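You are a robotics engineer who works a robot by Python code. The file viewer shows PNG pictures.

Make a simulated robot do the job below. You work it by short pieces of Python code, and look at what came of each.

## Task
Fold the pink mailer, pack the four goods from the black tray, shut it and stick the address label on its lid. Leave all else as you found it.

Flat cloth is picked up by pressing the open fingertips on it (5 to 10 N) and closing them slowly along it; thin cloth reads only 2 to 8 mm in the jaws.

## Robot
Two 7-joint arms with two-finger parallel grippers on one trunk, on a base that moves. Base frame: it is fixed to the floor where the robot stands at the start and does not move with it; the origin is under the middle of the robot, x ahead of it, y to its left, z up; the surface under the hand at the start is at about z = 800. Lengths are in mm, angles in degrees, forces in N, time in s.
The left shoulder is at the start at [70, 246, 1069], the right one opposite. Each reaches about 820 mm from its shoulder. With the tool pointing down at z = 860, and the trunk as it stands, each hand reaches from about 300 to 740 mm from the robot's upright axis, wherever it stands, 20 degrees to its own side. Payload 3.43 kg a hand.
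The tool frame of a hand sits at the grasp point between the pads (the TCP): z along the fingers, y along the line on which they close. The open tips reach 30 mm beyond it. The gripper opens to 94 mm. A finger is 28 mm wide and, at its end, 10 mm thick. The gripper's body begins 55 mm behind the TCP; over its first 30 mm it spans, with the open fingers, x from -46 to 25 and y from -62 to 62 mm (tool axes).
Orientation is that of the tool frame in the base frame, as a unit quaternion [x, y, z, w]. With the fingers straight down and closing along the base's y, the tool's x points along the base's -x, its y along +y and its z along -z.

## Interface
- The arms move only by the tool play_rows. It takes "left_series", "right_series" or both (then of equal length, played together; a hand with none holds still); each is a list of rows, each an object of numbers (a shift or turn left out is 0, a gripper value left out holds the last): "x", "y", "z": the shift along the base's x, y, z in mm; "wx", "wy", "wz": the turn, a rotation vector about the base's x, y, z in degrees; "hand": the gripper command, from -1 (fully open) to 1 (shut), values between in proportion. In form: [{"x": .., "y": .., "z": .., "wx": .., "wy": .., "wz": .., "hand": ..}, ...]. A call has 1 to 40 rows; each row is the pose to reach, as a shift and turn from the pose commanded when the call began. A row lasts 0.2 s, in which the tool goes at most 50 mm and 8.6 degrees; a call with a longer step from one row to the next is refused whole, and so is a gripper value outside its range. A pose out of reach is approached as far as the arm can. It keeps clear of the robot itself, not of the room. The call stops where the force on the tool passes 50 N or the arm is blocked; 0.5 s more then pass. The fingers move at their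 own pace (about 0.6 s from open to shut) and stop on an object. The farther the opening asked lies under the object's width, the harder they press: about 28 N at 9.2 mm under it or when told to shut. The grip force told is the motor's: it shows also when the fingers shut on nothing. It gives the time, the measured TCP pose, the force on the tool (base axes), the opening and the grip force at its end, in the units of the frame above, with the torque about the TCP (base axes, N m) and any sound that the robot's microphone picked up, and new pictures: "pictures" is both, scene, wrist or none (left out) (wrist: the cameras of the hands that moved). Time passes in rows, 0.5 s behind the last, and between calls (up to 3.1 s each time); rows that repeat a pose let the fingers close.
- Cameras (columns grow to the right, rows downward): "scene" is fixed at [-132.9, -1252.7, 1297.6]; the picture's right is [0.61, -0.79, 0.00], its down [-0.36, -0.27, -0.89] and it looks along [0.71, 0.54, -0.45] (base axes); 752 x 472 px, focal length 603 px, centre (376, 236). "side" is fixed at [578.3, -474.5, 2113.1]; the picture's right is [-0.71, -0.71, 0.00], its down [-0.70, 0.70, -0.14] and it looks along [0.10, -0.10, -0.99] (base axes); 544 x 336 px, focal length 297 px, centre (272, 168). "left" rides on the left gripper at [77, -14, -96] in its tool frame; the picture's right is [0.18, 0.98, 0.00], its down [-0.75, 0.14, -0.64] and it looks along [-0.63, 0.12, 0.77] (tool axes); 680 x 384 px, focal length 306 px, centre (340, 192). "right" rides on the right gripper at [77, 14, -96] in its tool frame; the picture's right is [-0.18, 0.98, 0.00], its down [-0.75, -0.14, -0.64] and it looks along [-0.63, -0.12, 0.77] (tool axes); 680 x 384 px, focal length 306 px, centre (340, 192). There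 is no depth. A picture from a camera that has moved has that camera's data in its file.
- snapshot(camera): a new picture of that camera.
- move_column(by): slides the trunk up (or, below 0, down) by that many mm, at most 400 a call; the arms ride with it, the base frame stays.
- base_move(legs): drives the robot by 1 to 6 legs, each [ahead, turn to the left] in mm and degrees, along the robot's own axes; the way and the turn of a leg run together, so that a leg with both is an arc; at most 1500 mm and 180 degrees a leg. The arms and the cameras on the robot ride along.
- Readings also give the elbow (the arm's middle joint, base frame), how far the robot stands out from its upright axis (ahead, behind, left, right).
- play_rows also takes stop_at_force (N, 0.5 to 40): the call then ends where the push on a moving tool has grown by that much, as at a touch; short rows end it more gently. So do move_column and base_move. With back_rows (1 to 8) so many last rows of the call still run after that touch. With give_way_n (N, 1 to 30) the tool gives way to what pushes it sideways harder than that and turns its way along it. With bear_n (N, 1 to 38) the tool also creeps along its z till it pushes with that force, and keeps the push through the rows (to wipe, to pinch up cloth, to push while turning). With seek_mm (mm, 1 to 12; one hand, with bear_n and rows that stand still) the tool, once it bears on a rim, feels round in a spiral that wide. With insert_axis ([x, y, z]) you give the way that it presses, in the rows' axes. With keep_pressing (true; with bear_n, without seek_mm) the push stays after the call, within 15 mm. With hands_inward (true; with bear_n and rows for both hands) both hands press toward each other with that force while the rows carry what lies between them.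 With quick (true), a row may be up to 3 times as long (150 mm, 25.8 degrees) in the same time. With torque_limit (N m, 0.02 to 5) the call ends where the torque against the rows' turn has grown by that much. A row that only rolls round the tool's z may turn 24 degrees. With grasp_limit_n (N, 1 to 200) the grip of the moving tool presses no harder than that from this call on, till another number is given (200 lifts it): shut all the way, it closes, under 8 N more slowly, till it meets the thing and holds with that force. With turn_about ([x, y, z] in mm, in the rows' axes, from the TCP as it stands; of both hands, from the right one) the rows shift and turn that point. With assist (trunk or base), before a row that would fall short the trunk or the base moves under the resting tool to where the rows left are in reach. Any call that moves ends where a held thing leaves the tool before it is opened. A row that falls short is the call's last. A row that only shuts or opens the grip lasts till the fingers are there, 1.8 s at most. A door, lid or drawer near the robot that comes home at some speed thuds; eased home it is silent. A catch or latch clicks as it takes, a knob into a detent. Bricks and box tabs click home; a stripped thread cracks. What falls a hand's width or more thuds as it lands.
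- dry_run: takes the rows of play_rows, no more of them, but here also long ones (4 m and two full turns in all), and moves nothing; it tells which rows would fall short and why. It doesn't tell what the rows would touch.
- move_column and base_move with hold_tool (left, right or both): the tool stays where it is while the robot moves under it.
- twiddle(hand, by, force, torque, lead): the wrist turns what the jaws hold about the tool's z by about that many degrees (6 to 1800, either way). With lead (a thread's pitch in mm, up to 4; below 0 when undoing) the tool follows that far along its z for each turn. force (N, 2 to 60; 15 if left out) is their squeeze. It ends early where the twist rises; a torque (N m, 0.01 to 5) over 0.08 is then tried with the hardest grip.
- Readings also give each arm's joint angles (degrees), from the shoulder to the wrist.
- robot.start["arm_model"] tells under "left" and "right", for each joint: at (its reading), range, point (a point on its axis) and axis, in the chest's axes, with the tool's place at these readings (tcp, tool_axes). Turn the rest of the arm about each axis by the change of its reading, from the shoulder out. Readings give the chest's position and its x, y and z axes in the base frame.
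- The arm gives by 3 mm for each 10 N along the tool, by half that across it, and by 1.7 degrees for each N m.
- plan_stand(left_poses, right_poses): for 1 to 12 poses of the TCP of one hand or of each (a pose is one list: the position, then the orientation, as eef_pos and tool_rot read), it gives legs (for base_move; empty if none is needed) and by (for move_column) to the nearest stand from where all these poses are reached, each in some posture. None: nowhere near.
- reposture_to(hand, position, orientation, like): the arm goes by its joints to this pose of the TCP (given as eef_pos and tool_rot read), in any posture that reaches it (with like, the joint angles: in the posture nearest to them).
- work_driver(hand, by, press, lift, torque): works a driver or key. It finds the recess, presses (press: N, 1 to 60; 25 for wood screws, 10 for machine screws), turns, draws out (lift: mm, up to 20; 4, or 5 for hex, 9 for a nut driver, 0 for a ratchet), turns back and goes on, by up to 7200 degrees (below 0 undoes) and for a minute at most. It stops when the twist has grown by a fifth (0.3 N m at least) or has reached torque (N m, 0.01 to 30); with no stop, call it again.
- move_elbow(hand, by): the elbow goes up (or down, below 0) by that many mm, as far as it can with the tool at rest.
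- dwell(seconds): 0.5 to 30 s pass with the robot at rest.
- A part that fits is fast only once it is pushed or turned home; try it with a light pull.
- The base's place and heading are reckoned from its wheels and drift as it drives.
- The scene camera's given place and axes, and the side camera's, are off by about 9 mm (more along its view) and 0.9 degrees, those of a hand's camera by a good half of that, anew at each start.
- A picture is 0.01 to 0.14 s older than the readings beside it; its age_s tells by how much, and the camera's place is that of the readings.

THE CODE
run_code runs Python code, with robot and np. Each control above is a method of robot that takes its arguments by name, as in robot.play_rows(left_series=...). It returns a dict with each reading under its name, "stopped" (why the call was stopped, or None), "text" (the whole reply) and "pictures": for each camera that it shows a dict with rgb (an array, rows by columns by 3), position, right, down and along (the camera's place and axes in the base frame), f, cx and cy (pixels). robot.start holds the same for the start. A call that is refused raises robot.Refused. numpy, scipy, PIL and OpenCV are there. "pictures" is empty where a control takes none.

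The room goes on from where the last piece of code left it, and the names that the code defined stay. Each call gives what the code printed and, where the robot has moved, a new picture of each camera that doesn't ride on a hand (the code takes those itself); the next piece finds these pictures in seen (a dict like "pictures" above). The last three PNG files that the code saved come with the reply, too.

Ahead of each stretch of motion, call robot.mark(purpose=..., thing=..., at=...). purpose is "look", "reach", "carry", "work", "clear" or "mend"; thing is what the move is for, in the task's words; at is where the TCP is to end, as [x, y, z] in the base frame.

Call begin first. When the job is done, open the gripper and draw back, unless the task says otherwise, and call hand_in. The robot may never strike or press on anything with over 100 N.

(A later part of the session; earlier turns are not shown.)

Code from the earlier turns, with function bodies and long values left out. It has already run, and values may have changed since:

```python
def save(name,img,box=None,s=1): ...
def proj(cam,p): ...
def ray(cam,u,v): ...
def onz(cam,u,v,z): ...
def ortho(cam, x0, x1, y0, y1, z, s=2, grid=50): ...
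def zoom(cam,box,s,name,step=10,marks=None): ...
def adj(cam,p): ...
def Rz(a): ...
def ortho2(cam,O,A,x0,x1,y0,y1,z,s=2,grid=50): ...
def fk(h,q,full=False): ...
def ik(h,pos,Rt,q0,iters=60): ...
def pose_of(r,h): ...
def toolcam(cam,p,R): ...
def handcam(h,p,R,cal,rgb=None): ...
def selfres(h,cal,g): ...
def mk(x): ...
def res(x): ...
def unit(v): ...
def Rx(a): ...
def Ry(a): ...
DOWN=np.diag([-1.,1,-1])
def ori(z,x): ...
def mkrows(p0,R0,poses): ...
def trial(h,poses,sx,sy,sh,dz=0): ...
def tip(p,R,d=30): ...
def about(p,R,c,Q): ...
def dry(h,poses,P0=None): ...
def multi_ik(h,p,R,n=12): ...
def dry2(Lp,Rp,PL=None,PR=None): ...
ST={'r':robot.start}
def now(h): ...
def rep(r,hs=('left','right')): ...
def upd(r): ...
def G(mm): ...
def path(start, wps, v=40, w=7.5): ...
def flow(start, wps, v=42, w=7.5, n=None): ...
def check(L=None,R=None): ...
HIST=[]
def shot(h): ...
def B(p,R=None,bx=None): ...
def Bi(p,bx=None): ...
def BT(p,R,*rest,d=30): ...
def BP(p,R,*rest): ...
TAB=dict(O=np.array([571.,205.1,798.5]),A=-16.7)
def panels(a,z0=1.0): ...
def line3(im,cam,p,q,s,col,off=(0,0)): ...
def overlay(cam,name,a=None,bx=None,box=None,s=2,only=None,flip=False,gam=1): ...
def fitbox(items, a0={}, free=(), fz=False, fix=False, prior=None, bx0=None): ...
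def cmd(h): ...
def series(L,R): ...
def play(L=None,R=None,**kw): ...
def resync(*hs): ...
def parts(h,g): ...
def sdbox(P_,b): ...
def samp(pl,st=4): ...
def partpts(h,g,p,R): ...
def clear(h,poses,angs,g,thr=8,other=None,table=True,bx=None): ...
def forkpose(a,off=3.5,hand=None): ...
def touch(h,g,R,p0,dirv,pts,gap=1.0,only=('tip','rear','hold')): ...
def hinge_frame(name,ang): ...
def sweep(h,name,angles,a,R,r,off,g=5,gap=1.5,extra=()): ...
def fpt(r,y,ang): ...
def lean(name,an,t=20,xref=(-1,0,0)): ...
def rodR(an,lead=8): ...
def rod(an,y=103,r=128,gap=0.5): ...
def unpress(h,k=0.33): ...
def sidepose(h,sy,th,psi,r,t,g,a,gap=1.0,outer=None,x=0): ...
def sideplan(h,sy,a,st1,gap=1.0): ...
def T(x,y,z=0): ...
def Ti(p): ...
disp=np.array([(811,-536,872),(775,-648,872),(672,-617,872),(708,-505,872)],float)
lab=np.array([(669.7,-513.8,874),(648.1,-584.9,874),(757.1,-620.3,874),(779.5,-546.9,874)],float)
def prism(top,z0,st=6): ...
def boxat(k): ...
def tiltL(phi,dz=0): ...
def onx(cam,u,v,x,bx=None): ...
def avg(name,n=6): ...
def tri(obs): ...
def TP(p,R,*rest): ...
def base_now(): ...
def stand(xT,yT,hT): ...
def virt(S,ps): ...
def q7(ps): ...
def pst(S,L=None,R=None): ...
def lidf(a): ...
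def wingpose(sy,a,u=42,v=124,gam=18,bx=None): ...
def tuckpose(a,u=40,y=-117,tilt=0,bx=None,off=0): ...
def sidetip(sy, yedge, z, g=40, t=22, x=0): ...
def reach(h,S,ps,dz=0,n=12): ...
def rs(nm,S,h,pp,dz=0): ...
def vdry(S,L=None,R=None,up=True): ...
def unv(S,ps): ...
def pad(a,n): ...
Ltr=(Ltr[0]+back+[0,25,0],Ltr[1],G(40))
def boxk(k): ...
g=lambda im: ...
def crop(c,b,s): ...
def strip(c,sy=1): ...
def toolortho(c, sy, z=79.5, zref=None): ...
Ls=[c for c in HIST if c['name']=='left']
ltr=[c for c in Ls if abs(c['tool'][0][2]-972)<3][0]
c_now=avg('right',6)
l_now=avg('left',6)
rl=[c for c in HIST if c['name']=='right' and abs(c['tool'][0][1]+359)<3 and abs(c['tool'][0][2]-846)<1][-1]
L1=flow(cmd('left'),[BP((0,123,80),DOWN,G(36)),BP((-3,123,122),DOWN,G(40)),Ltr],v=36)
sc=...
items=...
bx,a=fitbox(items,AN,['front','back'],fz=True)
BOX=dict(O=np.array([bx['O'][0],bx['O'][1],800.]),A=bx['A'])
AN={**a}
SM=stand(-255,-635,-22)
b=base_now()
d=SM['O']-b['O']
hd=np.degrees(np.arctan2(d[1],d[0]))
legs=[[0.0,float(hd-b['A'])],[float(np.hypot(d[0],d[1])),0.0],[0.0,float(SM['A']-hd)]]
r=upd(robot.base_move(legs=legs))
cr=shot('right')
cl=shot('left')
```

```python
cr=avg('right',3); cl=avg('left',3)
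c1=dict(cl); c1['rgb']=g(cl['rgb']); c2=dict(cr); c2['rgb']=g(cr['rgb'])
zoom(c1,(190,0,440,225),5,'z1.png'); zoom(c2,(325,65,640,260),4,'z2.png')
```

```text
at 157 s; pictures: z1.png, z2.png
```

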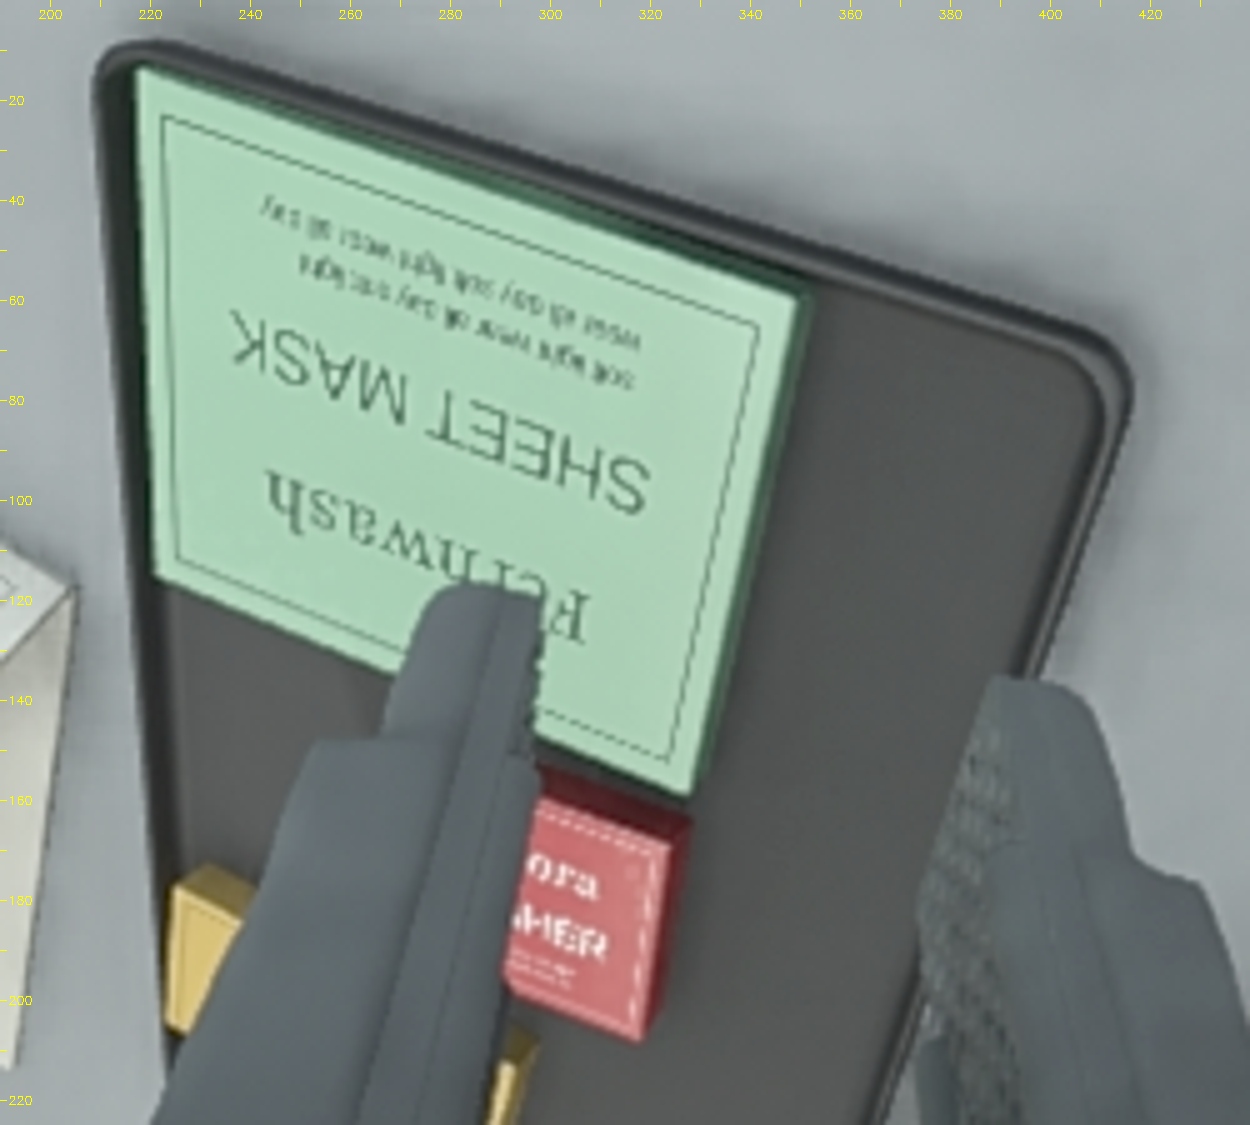

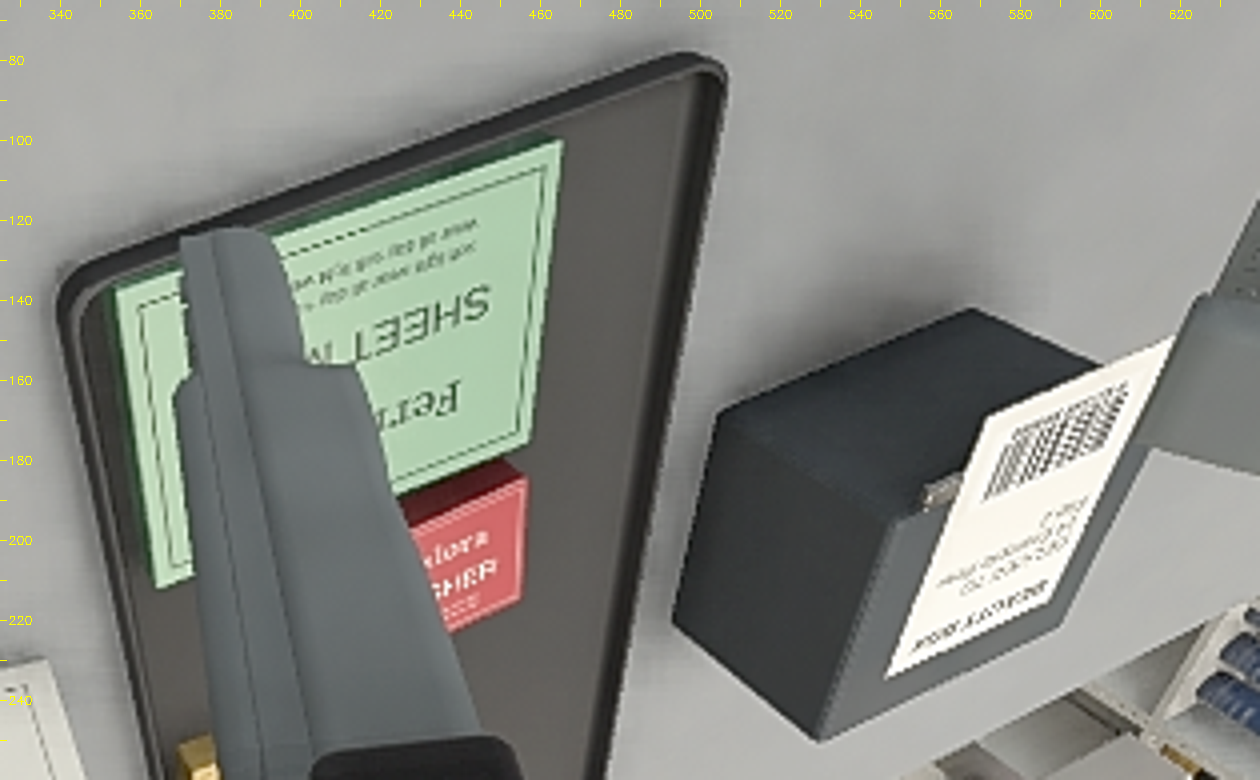

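```python
pts={'mFR':((217,13.2),(353.7,137.2)),'mFL':((349.7,60),(465.8,100.2)),'mBL':((328.2,159.3),(457.2,175.8)),'mBR':((220.7,115.3),(364.2,212.3)),'rFL':((324,169.5),(456.7,184.3)),'rBL':((318.7,208.3),(455.3,214.5)),'cardBL':((205,117),(336.7,230))}
Wm={}
for k,(a_,b_) in pts.items():
    p=tri([(cl,a_),(cr,b_)]); Wm[k]=p; print(k,np.round(Ti(p),1),np.round(proj(cl,p)-a_,1),np.round(proj(cr,p)-b_,1))
print('sides',[round(np.linalg.norm(Wm[a_]-Wm[b_]),1) for a_,b_ in [('mFR','mFL'),('mFL','mBL'),('mBL','mBR'),('mBR','mFR')]])
def zlow(c,uv,ptop):
    d=ray(c,*uv); o=c['position']; t=((ptop[:2]-o[:2])@d[:2])/(d[:2]@d[:2]); return (o+d*t)[2]-800
print('mask bottom',zlow(cl,(352.7,57.5),Wm['mFL']),zlow(cl,(332,155),Wm['mBL']),'red bottom',zlow(cl,(328.3,163.5),Wm['rFL']))
for z in (2,10):
    print(z,'L:',[np.round(Ti(onz(cl,u,v,800+z))[:2],1).tolist() for u,v in [(213,100),(218.5,160),(222,160),(225,160),(395,135),(397,135),(390,135),(380,59),(380,62.5),(380,66)]])
    print(z,'R:',[np.round(Ti(onz(cr,u,v,800+z))[:2],1).tolist() for u,v in [(351,200),(353.5,200),(356,200),(481,180),(486,180),(490,180)]])
im=np.concatenate([ortho2(c,TAB['O'],TAB['A'],160,330,-1020,-780,10,s=3,grid=20) for c in (cl,cr)],1); save('o.png',g(im))
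```

```text
mFR [ 178.1 -988.6   13.7] [ 0.3 -0.8] [0.1 0.8]
mFL [ 184.4 -858.7   13.2] [ 0.3 -0.5] [-0.   0.4]
mBL [ 284.5 -862.4   12.8] [ 0.3 -0.4] [0.1 0.4]
mBR [ 278.  -992.6   14.2] [ 0.5 -0.8] [0.2 0.9]
rFL [ 296.4 -864.1   15.1] [ 0.4 -0.6] [0.1 0.6]
rBL [ 351.6 -862.8   15.1] [ 0.3 -0.4] [0.1 0.4]
cardBL [  297.7 -1027.4     1.9] [-0.2  0.3] [-0.1 -0.3]
sides [np.float64(130.1), np.float64(100.1), np.float64(130.4), np.float64(100.0)]
mask bottom 6.211103671606452 3.605615647400782 red bottom 3.8813455812169195
2 L: [[271.5, -1012.8], [352.9, -1012.9], [350.6, -1007.3], [348.7, -1002.6], [240.7, -805.7], [240.0, -803.9], [242.3, -810.1], [180.4, -836.6], [183.0, -835.9], [185.7, -835.2]]
2 R: [[261.8, -1001.6], [263.3, -998.6], [264.8, -995.7], [321.5, -812.3], [325.7, -803.3], [329.2, -796.0]]
10 L: [[266.7, -1005.7], [345.6, -1005.8], [343.4, -1000.4], [341.6, -995.8], [236.8, -804.8], [236.2, -803.1], [238.4, -809.2], [178.3, -834.8], [180.9, -834.2], [183.5, -833.5]]
10 R: [[254.5, -1003.8], [256.0, -1000.9], [257.4, -998.0], [312.3, -820.4], [316.5, -811.7], [319.8, -804.5]]
at 157 s; pictures: o.png
```

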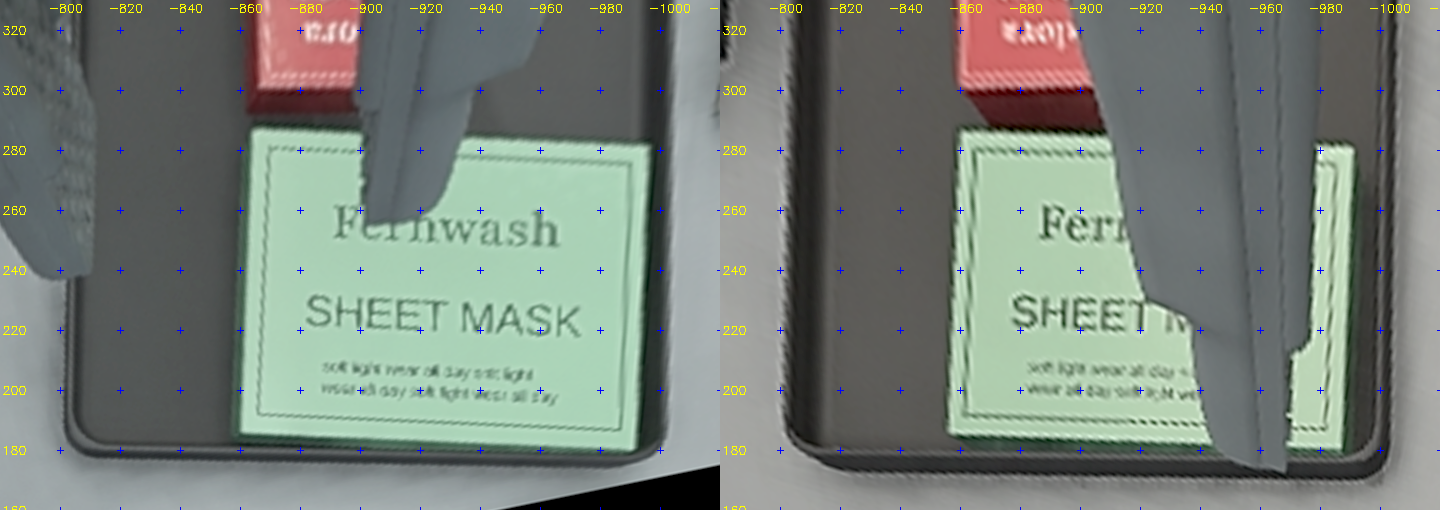

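```python
mc=np.mean([Wm[k] for k in ('mFR','mFL','mBL','mBR')],0)
MK=dict(O=np.array([mc[0],mc[1],800.]),A=TAB['A']-2.2)
# drift of the wheel frame against the room
old=np.array([T(196.3,-848),T(298.8,-850),T(292.9,-981.8),T(193.3,-980.4)]).mean(0)
DR=dict(c=old,d=np.r_[(mc-old)[:2],0],a=-0.7)
def drift(P): return (np.asarray(P)-DR['c'])@Rz(DR['a']).T+DR['c']+DR['d']
card=np.array([T(315.3,-1016.8,0),T(461.9,-1050.7,262),T(362.9,-1462.3,262),T(216.9,-1425.4,0)])
OBS=np.concatenate([prism(disp,800),samp(lab,5),samp(card,8)])
def MP(sy,ye,z,gp,t=15,x=0): return B(*sidetip(sy,ye,z,gp,t,x),bx=MK)+(G(gp),)
L1=flow(cmd('left'),[MP(1,72,70,24),MP(1,69,20,24)],v=32)
R1=flow(cmd('right'),[MP(-1,-66,80,30),MP(-1,-59,24,30)],v=32)
n=max(len(L1),len(R1)); L1=flow(cmd('left'),[MP(1,72,70,24),MP(1,69,20,24)],n=n); R1=flow(cmd('right'),[MP(-1,-66,80,30),MP(-1,-59,24,30)],n=n)
clear('left',L1,None,24,thr=30,other=drift(OBS)); clear('right',R1,None,30,thr=30,other=drift(OBS))
clear('right',R1,None,30,thr=50,other=[partpts('left',24,p,R) for p,R,_ in L1],table=False)
if check(L1,R1):
    robot.mark(purpose='reach',thing='sheet mask',at=[float(x) for x in L1[-1][0]])
    r=play(L1,R1)
    cr=shot('right'); cl=shot('left'); save('r.png',g(cr['rgb']),s=2); save('l.png',g(cl['rgb']),s=2)
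    im=np.concatenate([ortho2(c,MK['O'],MK['A'],-70,70,-100,130,13.5,s=3,grid=10) for c in (cl,cr)],1); save('o.png',g(im))
```

```text
left clear: {'table': (17.5, 8)}
right clear: {'table': (21.5, 8)}
right clear: {('body', 'other'): (34.2, 8)}
dry 9 9 every row is in reach
left miss [-0.7  1.5  0.4] [ 0.1  0.1 -0.3]
right miss [ 0.1 -1.  -2.3] [-0.1 -0.  -0.1]
t 159.5 stopped: None
  left p [546.9, -684.7, 852.5] F [0.1, -0.1, 0.0] M [0.01, -0.01, 0.01] gap 24.2 0.1 q [120.7, 5.1, 42.3, 83.6, -26.8, -50.0, 81.0]
  right p [509.7, -798.3, 854.6] F [-0.3, 0.2, -0.6] M [0.0, 0.01, 0.01] gap 30.2 0.1 q [107.1, 23.6, 55.4, 70.4, -26.6, -79.5, 33.5]
  * left joints allow a turn about the tool's z of: [280.0, -120.0]
  * right joints allow a turn about the tool's z of: [180.0, -230.0]
at 159 s; pictures: scene, side, r.png, l.png, o.png
```

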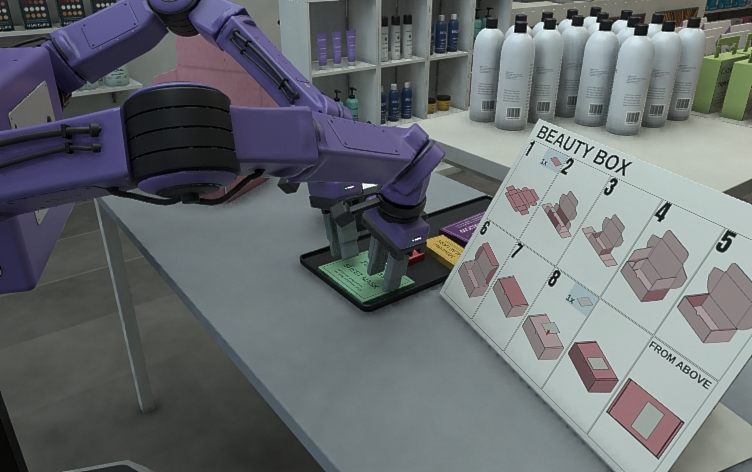

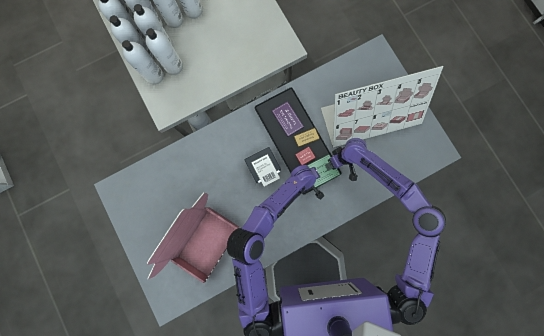

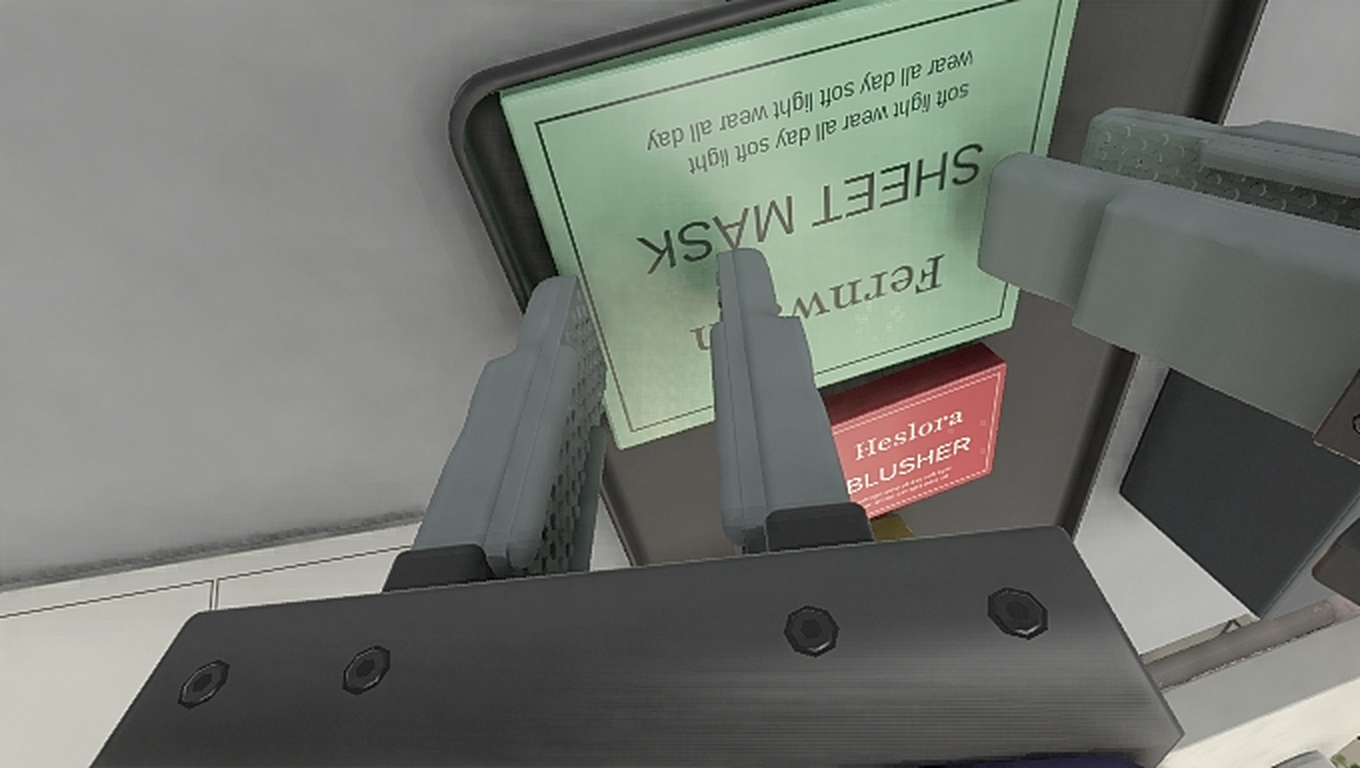

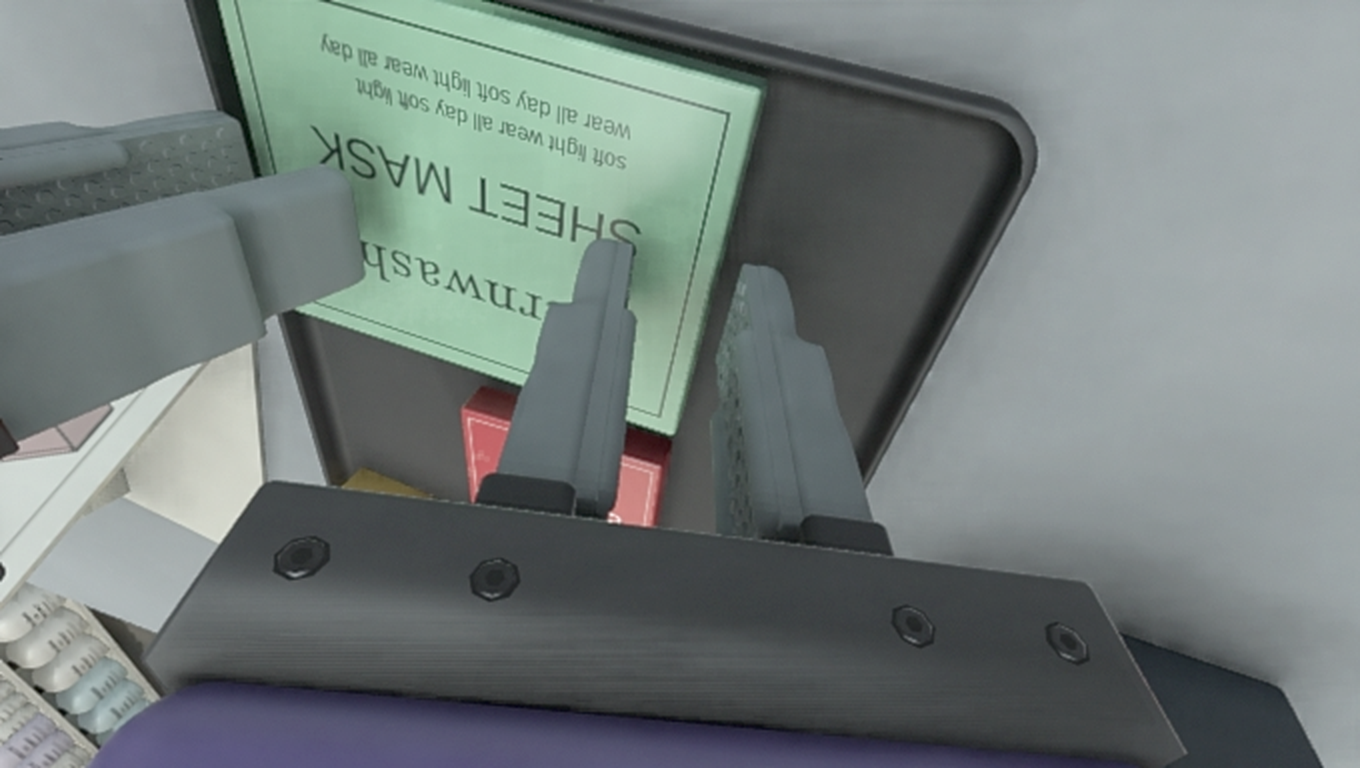

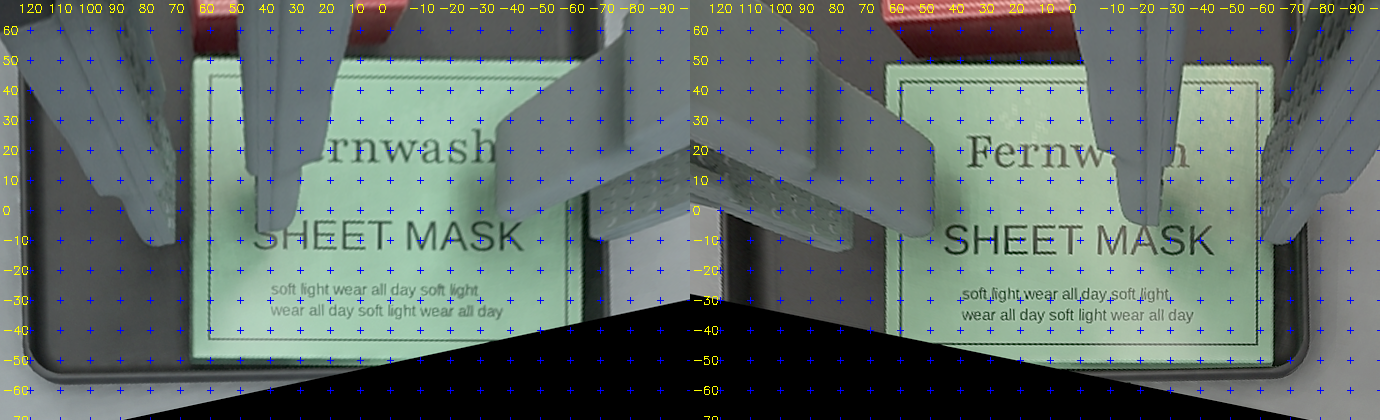

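```python
def edge(h,sy,bx):
    p,R=now(h); gp=ST['r'][h+'_finger_gap']; return Bi(p+R[:,2]*30+R[:,1]*sy*gp/2,bx),Bi(p+R[:,2]*30-R[:,1]*sy*gp/2,bx)
robot.mark(purpose='work',thing='sheet mask: drag off the rim',at=[float(x) for x in MP(1,84,7,24)[0]])
r=play([MP(1,68.5,z,24) for z in (15,11.5,9,7,5,3.5)],None,stop_at_force=3)
print(edge('left',1,MK))
```

```text
left miss [-0.5  1.1  6.2] [-0.   0.1 -0.3]
t 161.1 stopped: stopped in row 5 (left hand): the force on the tool changed by as much as was asked; the commanded pose now lies on the row's line, as far along as the tool got
  left p [547.0, -685.6, 841.8] F [0.3, 0.5, 0.0] M [-0.01, 0.0, -0.01] gap 24.2 0.1 q [119.5, 4.3, 41.7, 82.8, -27.1, -48.8, 80.4]
  * left joints allow a turn about the tool's z of: [280.0, -120.0]
  * stopped in row 5 (left hand): the force on the tool changed by as much as was asked; the commanded pose now lies on the row's line, as far along as the tool got
(array([-0.8, 69.4,  9.7]), array([-0.9, 46.1, 16. ]))
at 161 s; pictures: scene, side
```

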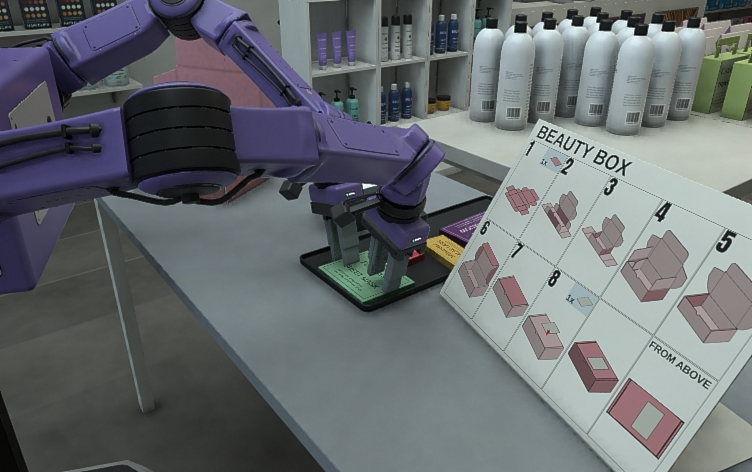

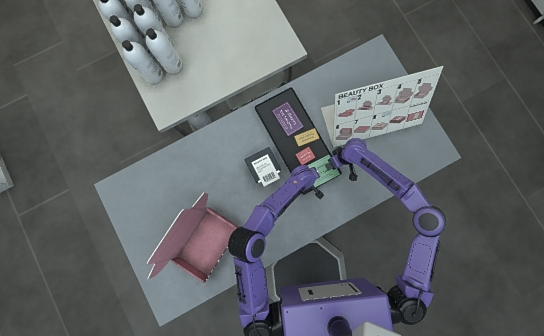

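```python
p,R=cmd('left'); ey=Rz(MK['A'])@np.array([0,1.,0]); ex=Rz(MK['A'])@np.array([1.,0,0])
L1=[(p+[0,0,-1.5],R,G(24)),(p+[0,0,-2],R,G(24))]+[(p+[0,0,-2]+ey*d+ex*d*0.12,R,G(24)) for d in (3,8,13,17)]
r=play(L1,None,bear_n=5); unpress('left')
print(edge('left',1,MK))
cr=shot('right'); cl=shot('left')
im=np.concatenate([ortho2(c,MK['O'],MK['A'],-70,70,-100,130,14,s=3,grid=10) for c in (cl,cr)],1); save('o.png',g(im)); save('l.png',g(cl['rgb']),s=2)
```

```text
left miss [-1.2 -3.   1.2] [-0.6  0.1 -0. ]
t 162.7 stopped: None
  left p [553.2, -673.2, 841.0] F [-1.4, -3.3, 8.4] M [-0.22, 0.1, -0.01] gap 25.3 2.7 q [120.6, 6.7, 40.7, 85.8, -28.0, -46.8, 79.1]
  * left joints allow a turn about the tool's z of: [280.0, -130.0]
(array([ 1.1, 83.4,  8.7]), array([ 0.9, 59. , 15.5]))
at 163 s; pictures: scene, side, o.png, l.png
```

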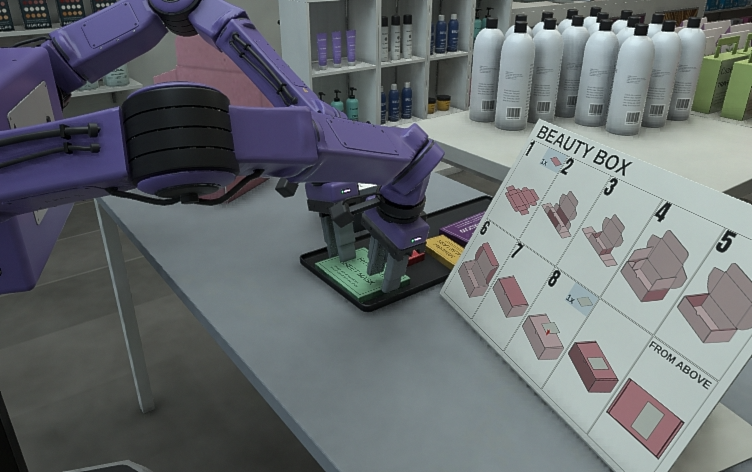

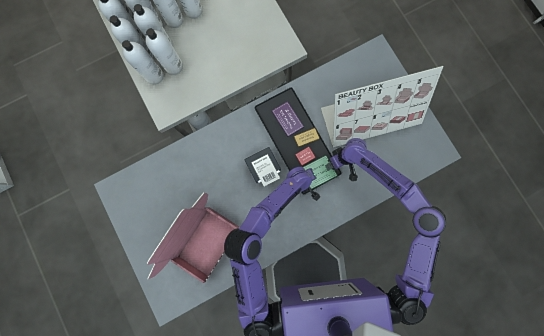

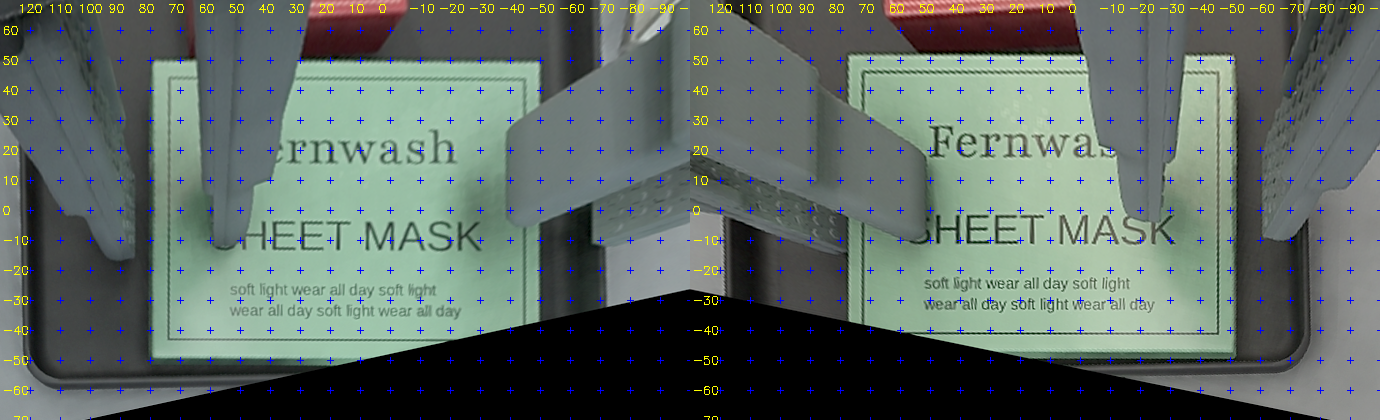

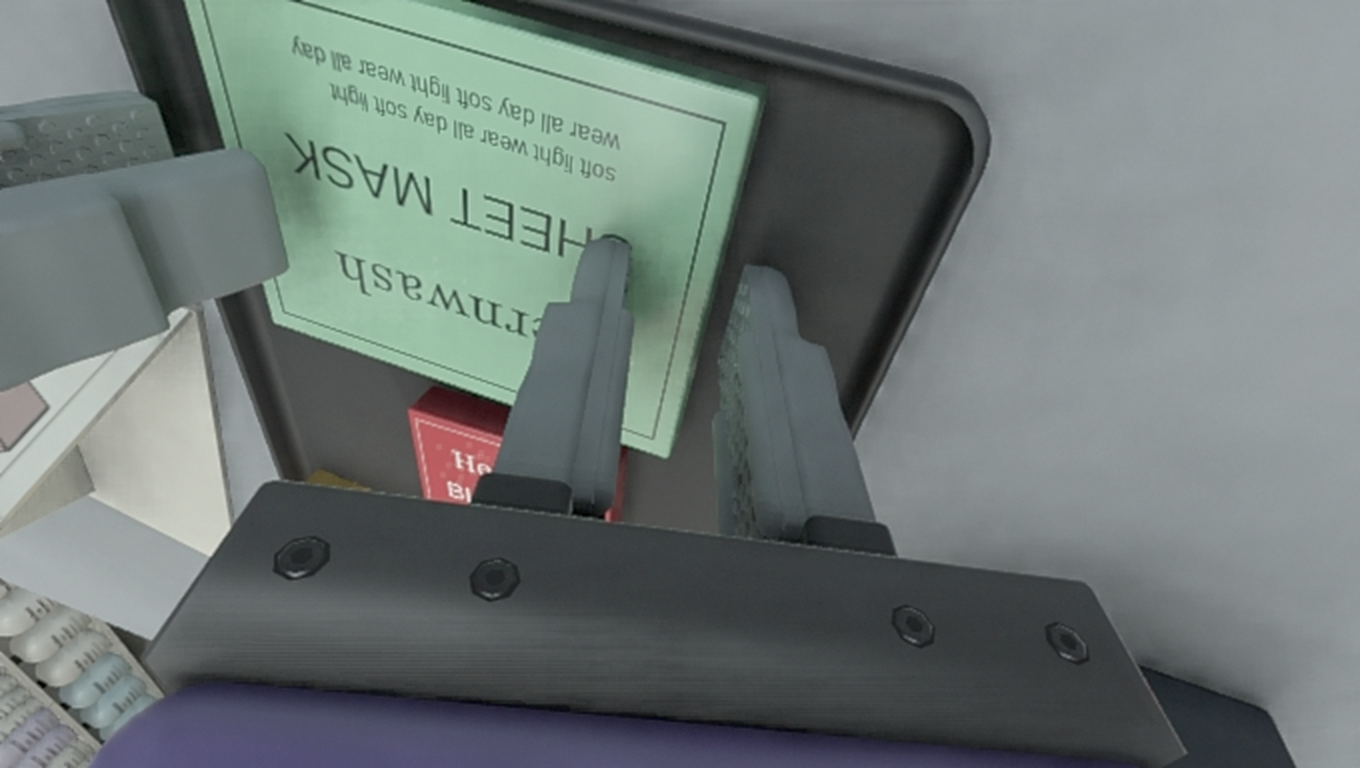

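```python
MK=dict(O=B((1.5,13,0),bx=MK),A=MK['A'])
L1=[MP(1,70.5,9,27),MP(1,69,10,30),MP(1,68,10,30),MP(1,67.5,10,30)]
R1=[MP(-1,-71,19,30),MP(-1,-70,14,30),MP(-1,-69.5,10.5,30),MP(-1,-68,10,30)]
robot.mark(purpose='reach',thing='sheet mask',at=[float(x) for x in R1[-1][0]])
if check(L1,R1):
    r=play(L1,R1)
    print(edge('left',1,MK),edge('right',-1,MK))
    cr=shot('right'); cl=shot('left')
    print([np.round(Bi(c['tool'][0],MK),1) for c in (cl,cr)],np.round(Bi(L1[-1][0],MK),1),np.round(Bi(R1[-1][0],MK),1))
    save('l.png',np.concatenate([crop(cl,(100,0,480,260),2),crop(cr,(200,0,580,260),2)],1))
```

```text
dry 4 4 every row is in reach
left miss [ 1.2  3.8 -1.7] [ 0.4 -0.1  0.2]
right miss [-1.3 -0.6 -1.3] [ 0.  -0.1 -0.1]
t 164.0 stopped: None
  left p [553.0, -674.8, 841.2] F [0.8, 0.0, 1.9] M [-0.01, 0.03, 0.0] gap 30.2 0.0 q [120.8, 5.4, 40.4, 84.9, -27.3, -47.9, 80.2]
  right p [511.0, -794.6, 841.6] F [-0.6, 0.7, -0.6] M [0.01, 0.01, -0.01] gap 30.2 0.0 q [105.8, 22.7, 54.9, 69.8, -27.3, -77.7, 32.8]
  * left joints allow a turn about the tool's z of: [280.0, -120.0]
  * right joints allow a turn about the tool's z of: [180.0, -230.0]
(array([-0.2, 71.8,  8.4]), array([-0. , 42.6, 16. ])) (array([ -1. , -69. ,   8.7]), array([ -1. , -39.9,  16.5]))
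[array([ 0.7, 64.6, 40.9]), array([ -0.5, -63.2,  39.9])] [-0.  60.8 42.9] [  0.  -61.3  42.9]
at 164 s; pictures: scene, side, l.png
```

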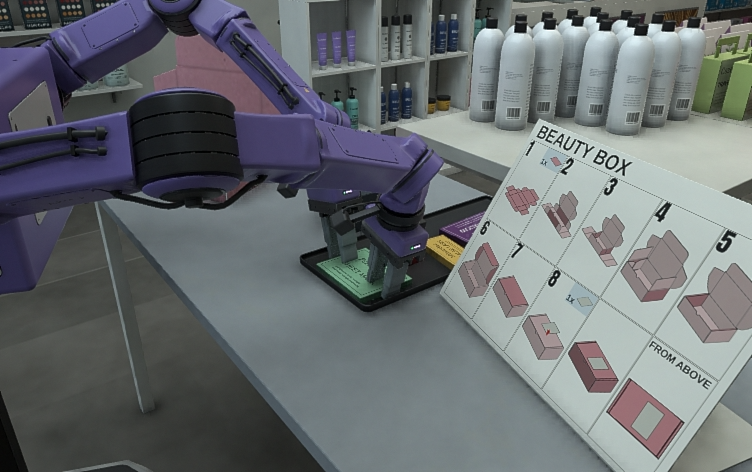

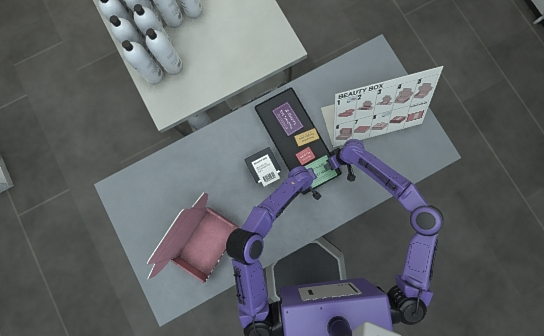

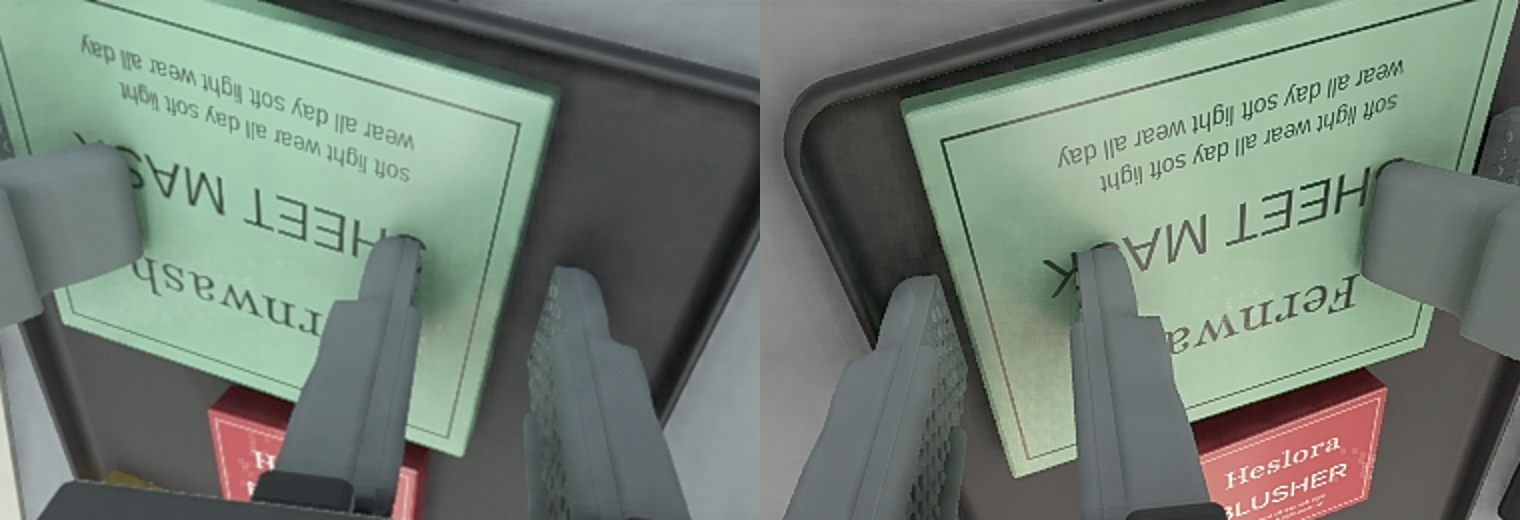

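```python
def both(rows,mid,F=8,**kw):
    ta=[float(x) for x in (mid-now('right')[0])]
    r=upd(robot.play_rows(left_series=rows,right_series=rows,bear_n=F,hands_inward=True,turn_about=ta,**kw)); resync(); rep(r); return r
robot.mark(purpose='reach',thing='sheet mask: squeeze between both hands',at=[float(x) for x in now('right')[0]])
r=both([dict(z=0.5),dict(z=0.7),dict(z=0.7)],B((0,0,10),bx=MK))
print(edge('left',1,MK),edge('right',-1,MK))
cr=shot('right'); cl=shot('left')
save('l.png',np.concatenate([crop(cl,(100,0,480,260),2),crop(cr,(200,0,580,260),2)],1))
```

```text
t 165.0 stopped: None
  left p [551.5, -680.2, 841.8] F [0.0, 1.7, -0.1] M [0.07, 0.0, -0.05] gap 30.3 0.6 q [120.3, 4.5, 40.7, 83.6, -26.8, -48.5, 80.3]
  right p [513.5, -790.5, 841.7] F [-0.9, -1.2, -0.4] M [-0.05, 0.03, 0.01] gap 30.5 0.5 q [106.0, 22.3, 54.8, 70.1, -27.3, -77.3, 33.3]
  * left joints allow a turn about the tool's z of: [280.0, -120.0]
  * right joints allow a turn about the tool's z of: [180.0, -230.0]
(array([ 0.2, 66.3,  9. ]), array([ 0.3, 37. , 16.5])) (array([  0. , -64.6,   8.8]), array([  0.1, -35.1,  16.6]))
at 165 s; pictures: scene, side, l.png
```

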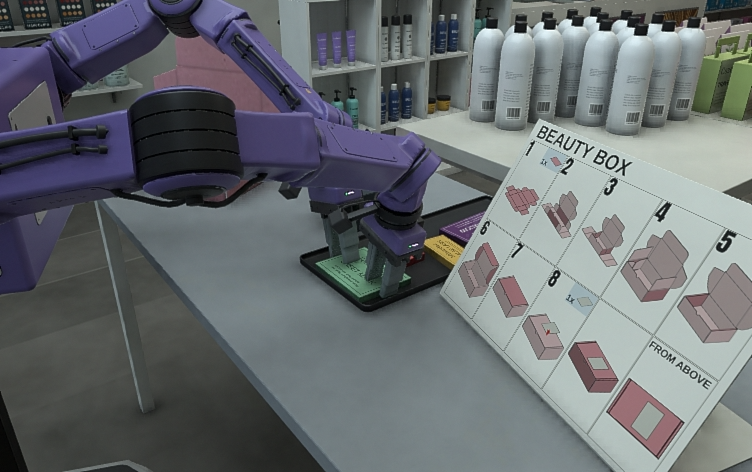

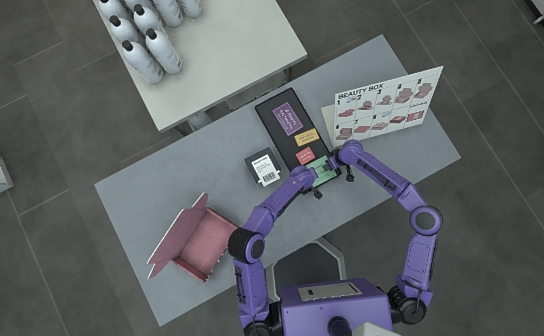

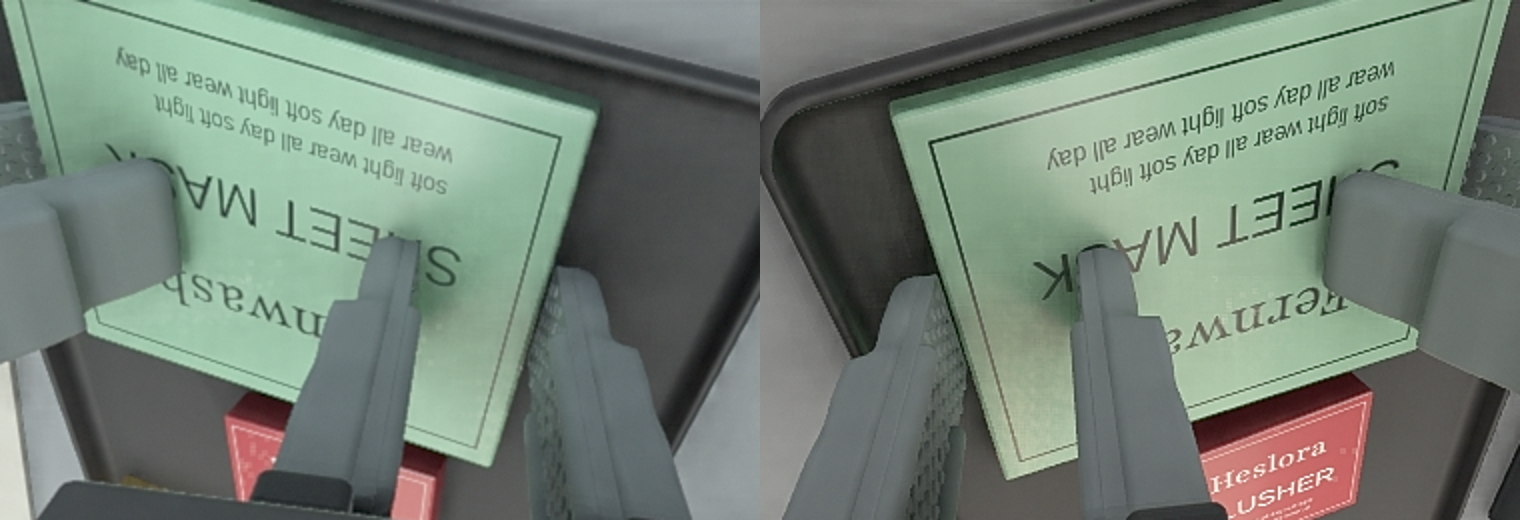

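```python
def midpt():
    e=[]
    for h,sy in (('left',1),('right',-1)):
        p,R=now(h); e.append(p+R[:,2]*30+R[:,1]*sy*ST['r'][h+'_finger_gap']/2)
    return (e[0]+e[1])/2,np.degrees(np.arctan2(*(e[0]-e[1])[1::-1]))-90,e
r=both([dict(z=0),dict(z=0),dict(z=0)],midpt()[0])
F=np.linalg.norm(r['left_force'][:2]); print(F,midpt())
if F>5.5:
    m0,a0,_=midpt(); b=base_now(); m1=b['O']+Rz(b['A'])@np.array([520,25,0.]); m1[2]=m0[2]+112
    seg=flow((m0,np.eye(3)),[(m0+[0,0,12],np.eye(3)),(m0+[0,0,55],Rz(-1)),(m1,Rz(b['A']-a0))],v=20,w=4)
    rows=mkrows(m0,np.eye(3),[(p,R) for p,R,_ in seg]); print(len(rows))
    ta=[float(x) for x in (m0-now('right')[0])]
    LL=[about(*now('left'),m0,R) for p,R,_ in seg]; LL=[(q+p-m0,Q) for (q,Q),(p,_,_) in zip(LL,seg)]
    RR=[about(*now('right'),m0,R) for p,R,_ in seg]; RR=[(q+p-m0,Q) for (q,Q),(p,_,_) in zip(RR,seg)]
    clear('left',LL,None,30,thr=30,other=drift(OBS),table=False); clear('right',RR,None,30,thr=30,other=drift(OBS),table=False)
    if check(LL,RR):
        robot.mark(purpose='carry',thing='sheet mask',at=[float(x) for x in RR[-1][0]])
        r=both(rows,m0); print(midpt(),m1)
cr=shot('right'); cl=shot('left')
save('l.png',np.concatenate([crop(cl,(100,0,480,260),2),crop(cr,(200,0,580,260),2)],1))
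```

```text
t 165.8 stopped: None
  left p [552.1, -681.6, 841.2] F [1.1, 4.9, 1.0] M [0.19, -0.07, -0.06] gap 30.9 2.2 q [120.3, 4.2, 40.7, 83.2, -26.5, -49.0, 80.5]
  right p [513.4, -788.7, 841.3] F [-0.5, -4.8, -0.1] M [-0.13, 0.11, 0.02] gap 31.3 2.5 q [106.2, 22.1, 54.6, 70.4, -27.5, -77.1, 33.6]
  * left joints allow a turn about the tool's z of: [280.0, -120.0]
  * right joints allow a turn about the tool's z of: [180.0, -230.0]
5.021951811795888 (array([ 532.7, -735.2,  808.3]), np.float64(-19.736356131702934), [array([ 554.5, -674.4,  808.3]), array([ 510.9, -795.9,  808.3])])
at 166 s; pictures: scene, side, l.png
```

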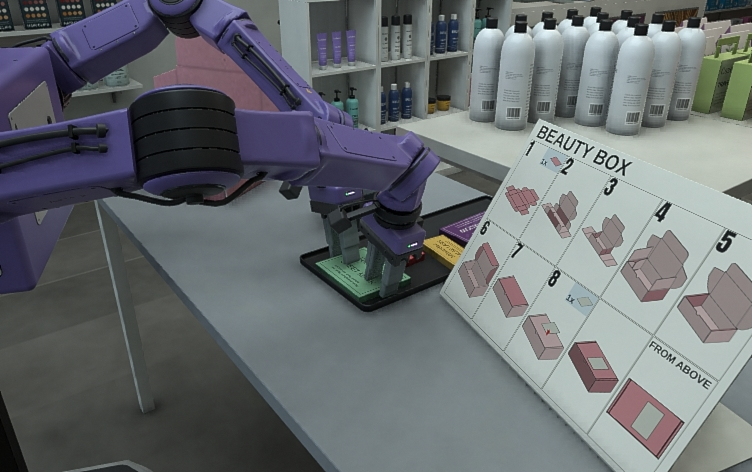

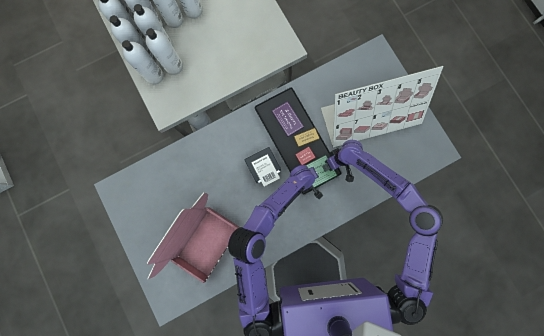

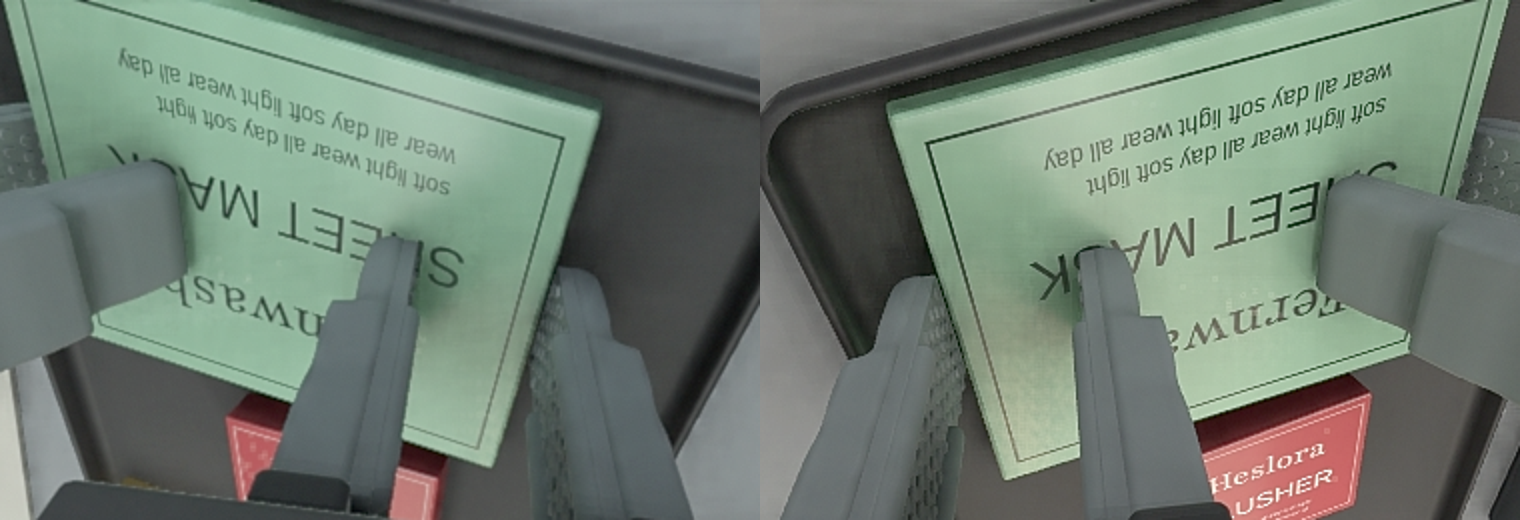

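```python
def carry2(seg,m0):
    out=[]
    for h in ('left','right'):
        out.append([(about(*now(h),m0,R)[0]+p-m0,R@now(h)[1]) for p,R,_ in seg])
    return out+[mkrows(m0,np.eye(3),[(p,R) for p,R,_ in seg])]
m0,a0,_=midpt(); a0=MK['A']; b=base_now(); m1=b['O']+Rz(b['A'])@np.array([520,25,0.]); m1[2]=m0[2]+112
seg=flow((m0,np.eye(3)),[(m0+[0,0,10],np.eye(3)),(m0+[0,0,55],Rz(-1)),(m1,Rz(b['A']-a0))],v=20,w=4)
LL,RR,rows=carry2(seg,m0); print(len(rows))
clear('left',LL,None,30,thr=30,other=drift(OBS),table=False); clear('right',RR,None,30,thr=30,other=drift(OBS),table=False)
if check(LL,RR):
    robot.mark(purpose='carry',thing='sheet mask',at=[float(x) for x in RR[-1][0]])
    r=both(rows,m0); print(midpt(),m1)
cr=shot('right'); cl=shot('left')
save('l.png',np.concatenate([crop(cl,(100,0,480,260),2),crop(cr,(200,0,580,260),2)],1))
```

```text
11
left clear: {}
right clear: {}
dry 11 11 every row is in reach
t 168.8 stopped: None
  left p [585.1, -595.0, 954.1] F [-0.4, -0.2, 0.2] M [-0.01, -0.05, -0.01] gap 30.3 0.1 q [133.2, 24.3, 44.9, 94.7, -19.7, -68.6, 60.3]
  right p [510.1, -689.0, 953.4] F [0.2, -0.6, 0.0] M [0.01, -0.02, 0.0] gap 30.3 0.1 q [129.1, 19.0, 50.4, 90.5, -21.2, -69.0, 65.3]
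  * left joints allow a turn about the tool's z of: [300.0, -160.0]
  * right joints allow a turn about the tool's z of: [150.0, -300.0]
(array([ 547.6, -641.9,  920.9]), np.float64(-38.6631115408161), [array([ 589.7, -589.4,  921.3]), array([ 505.6, -694.4,  920.5])]) [ 548.4 -642.7  920.3]
at 169 s; pictures: scene, side, l.png
```

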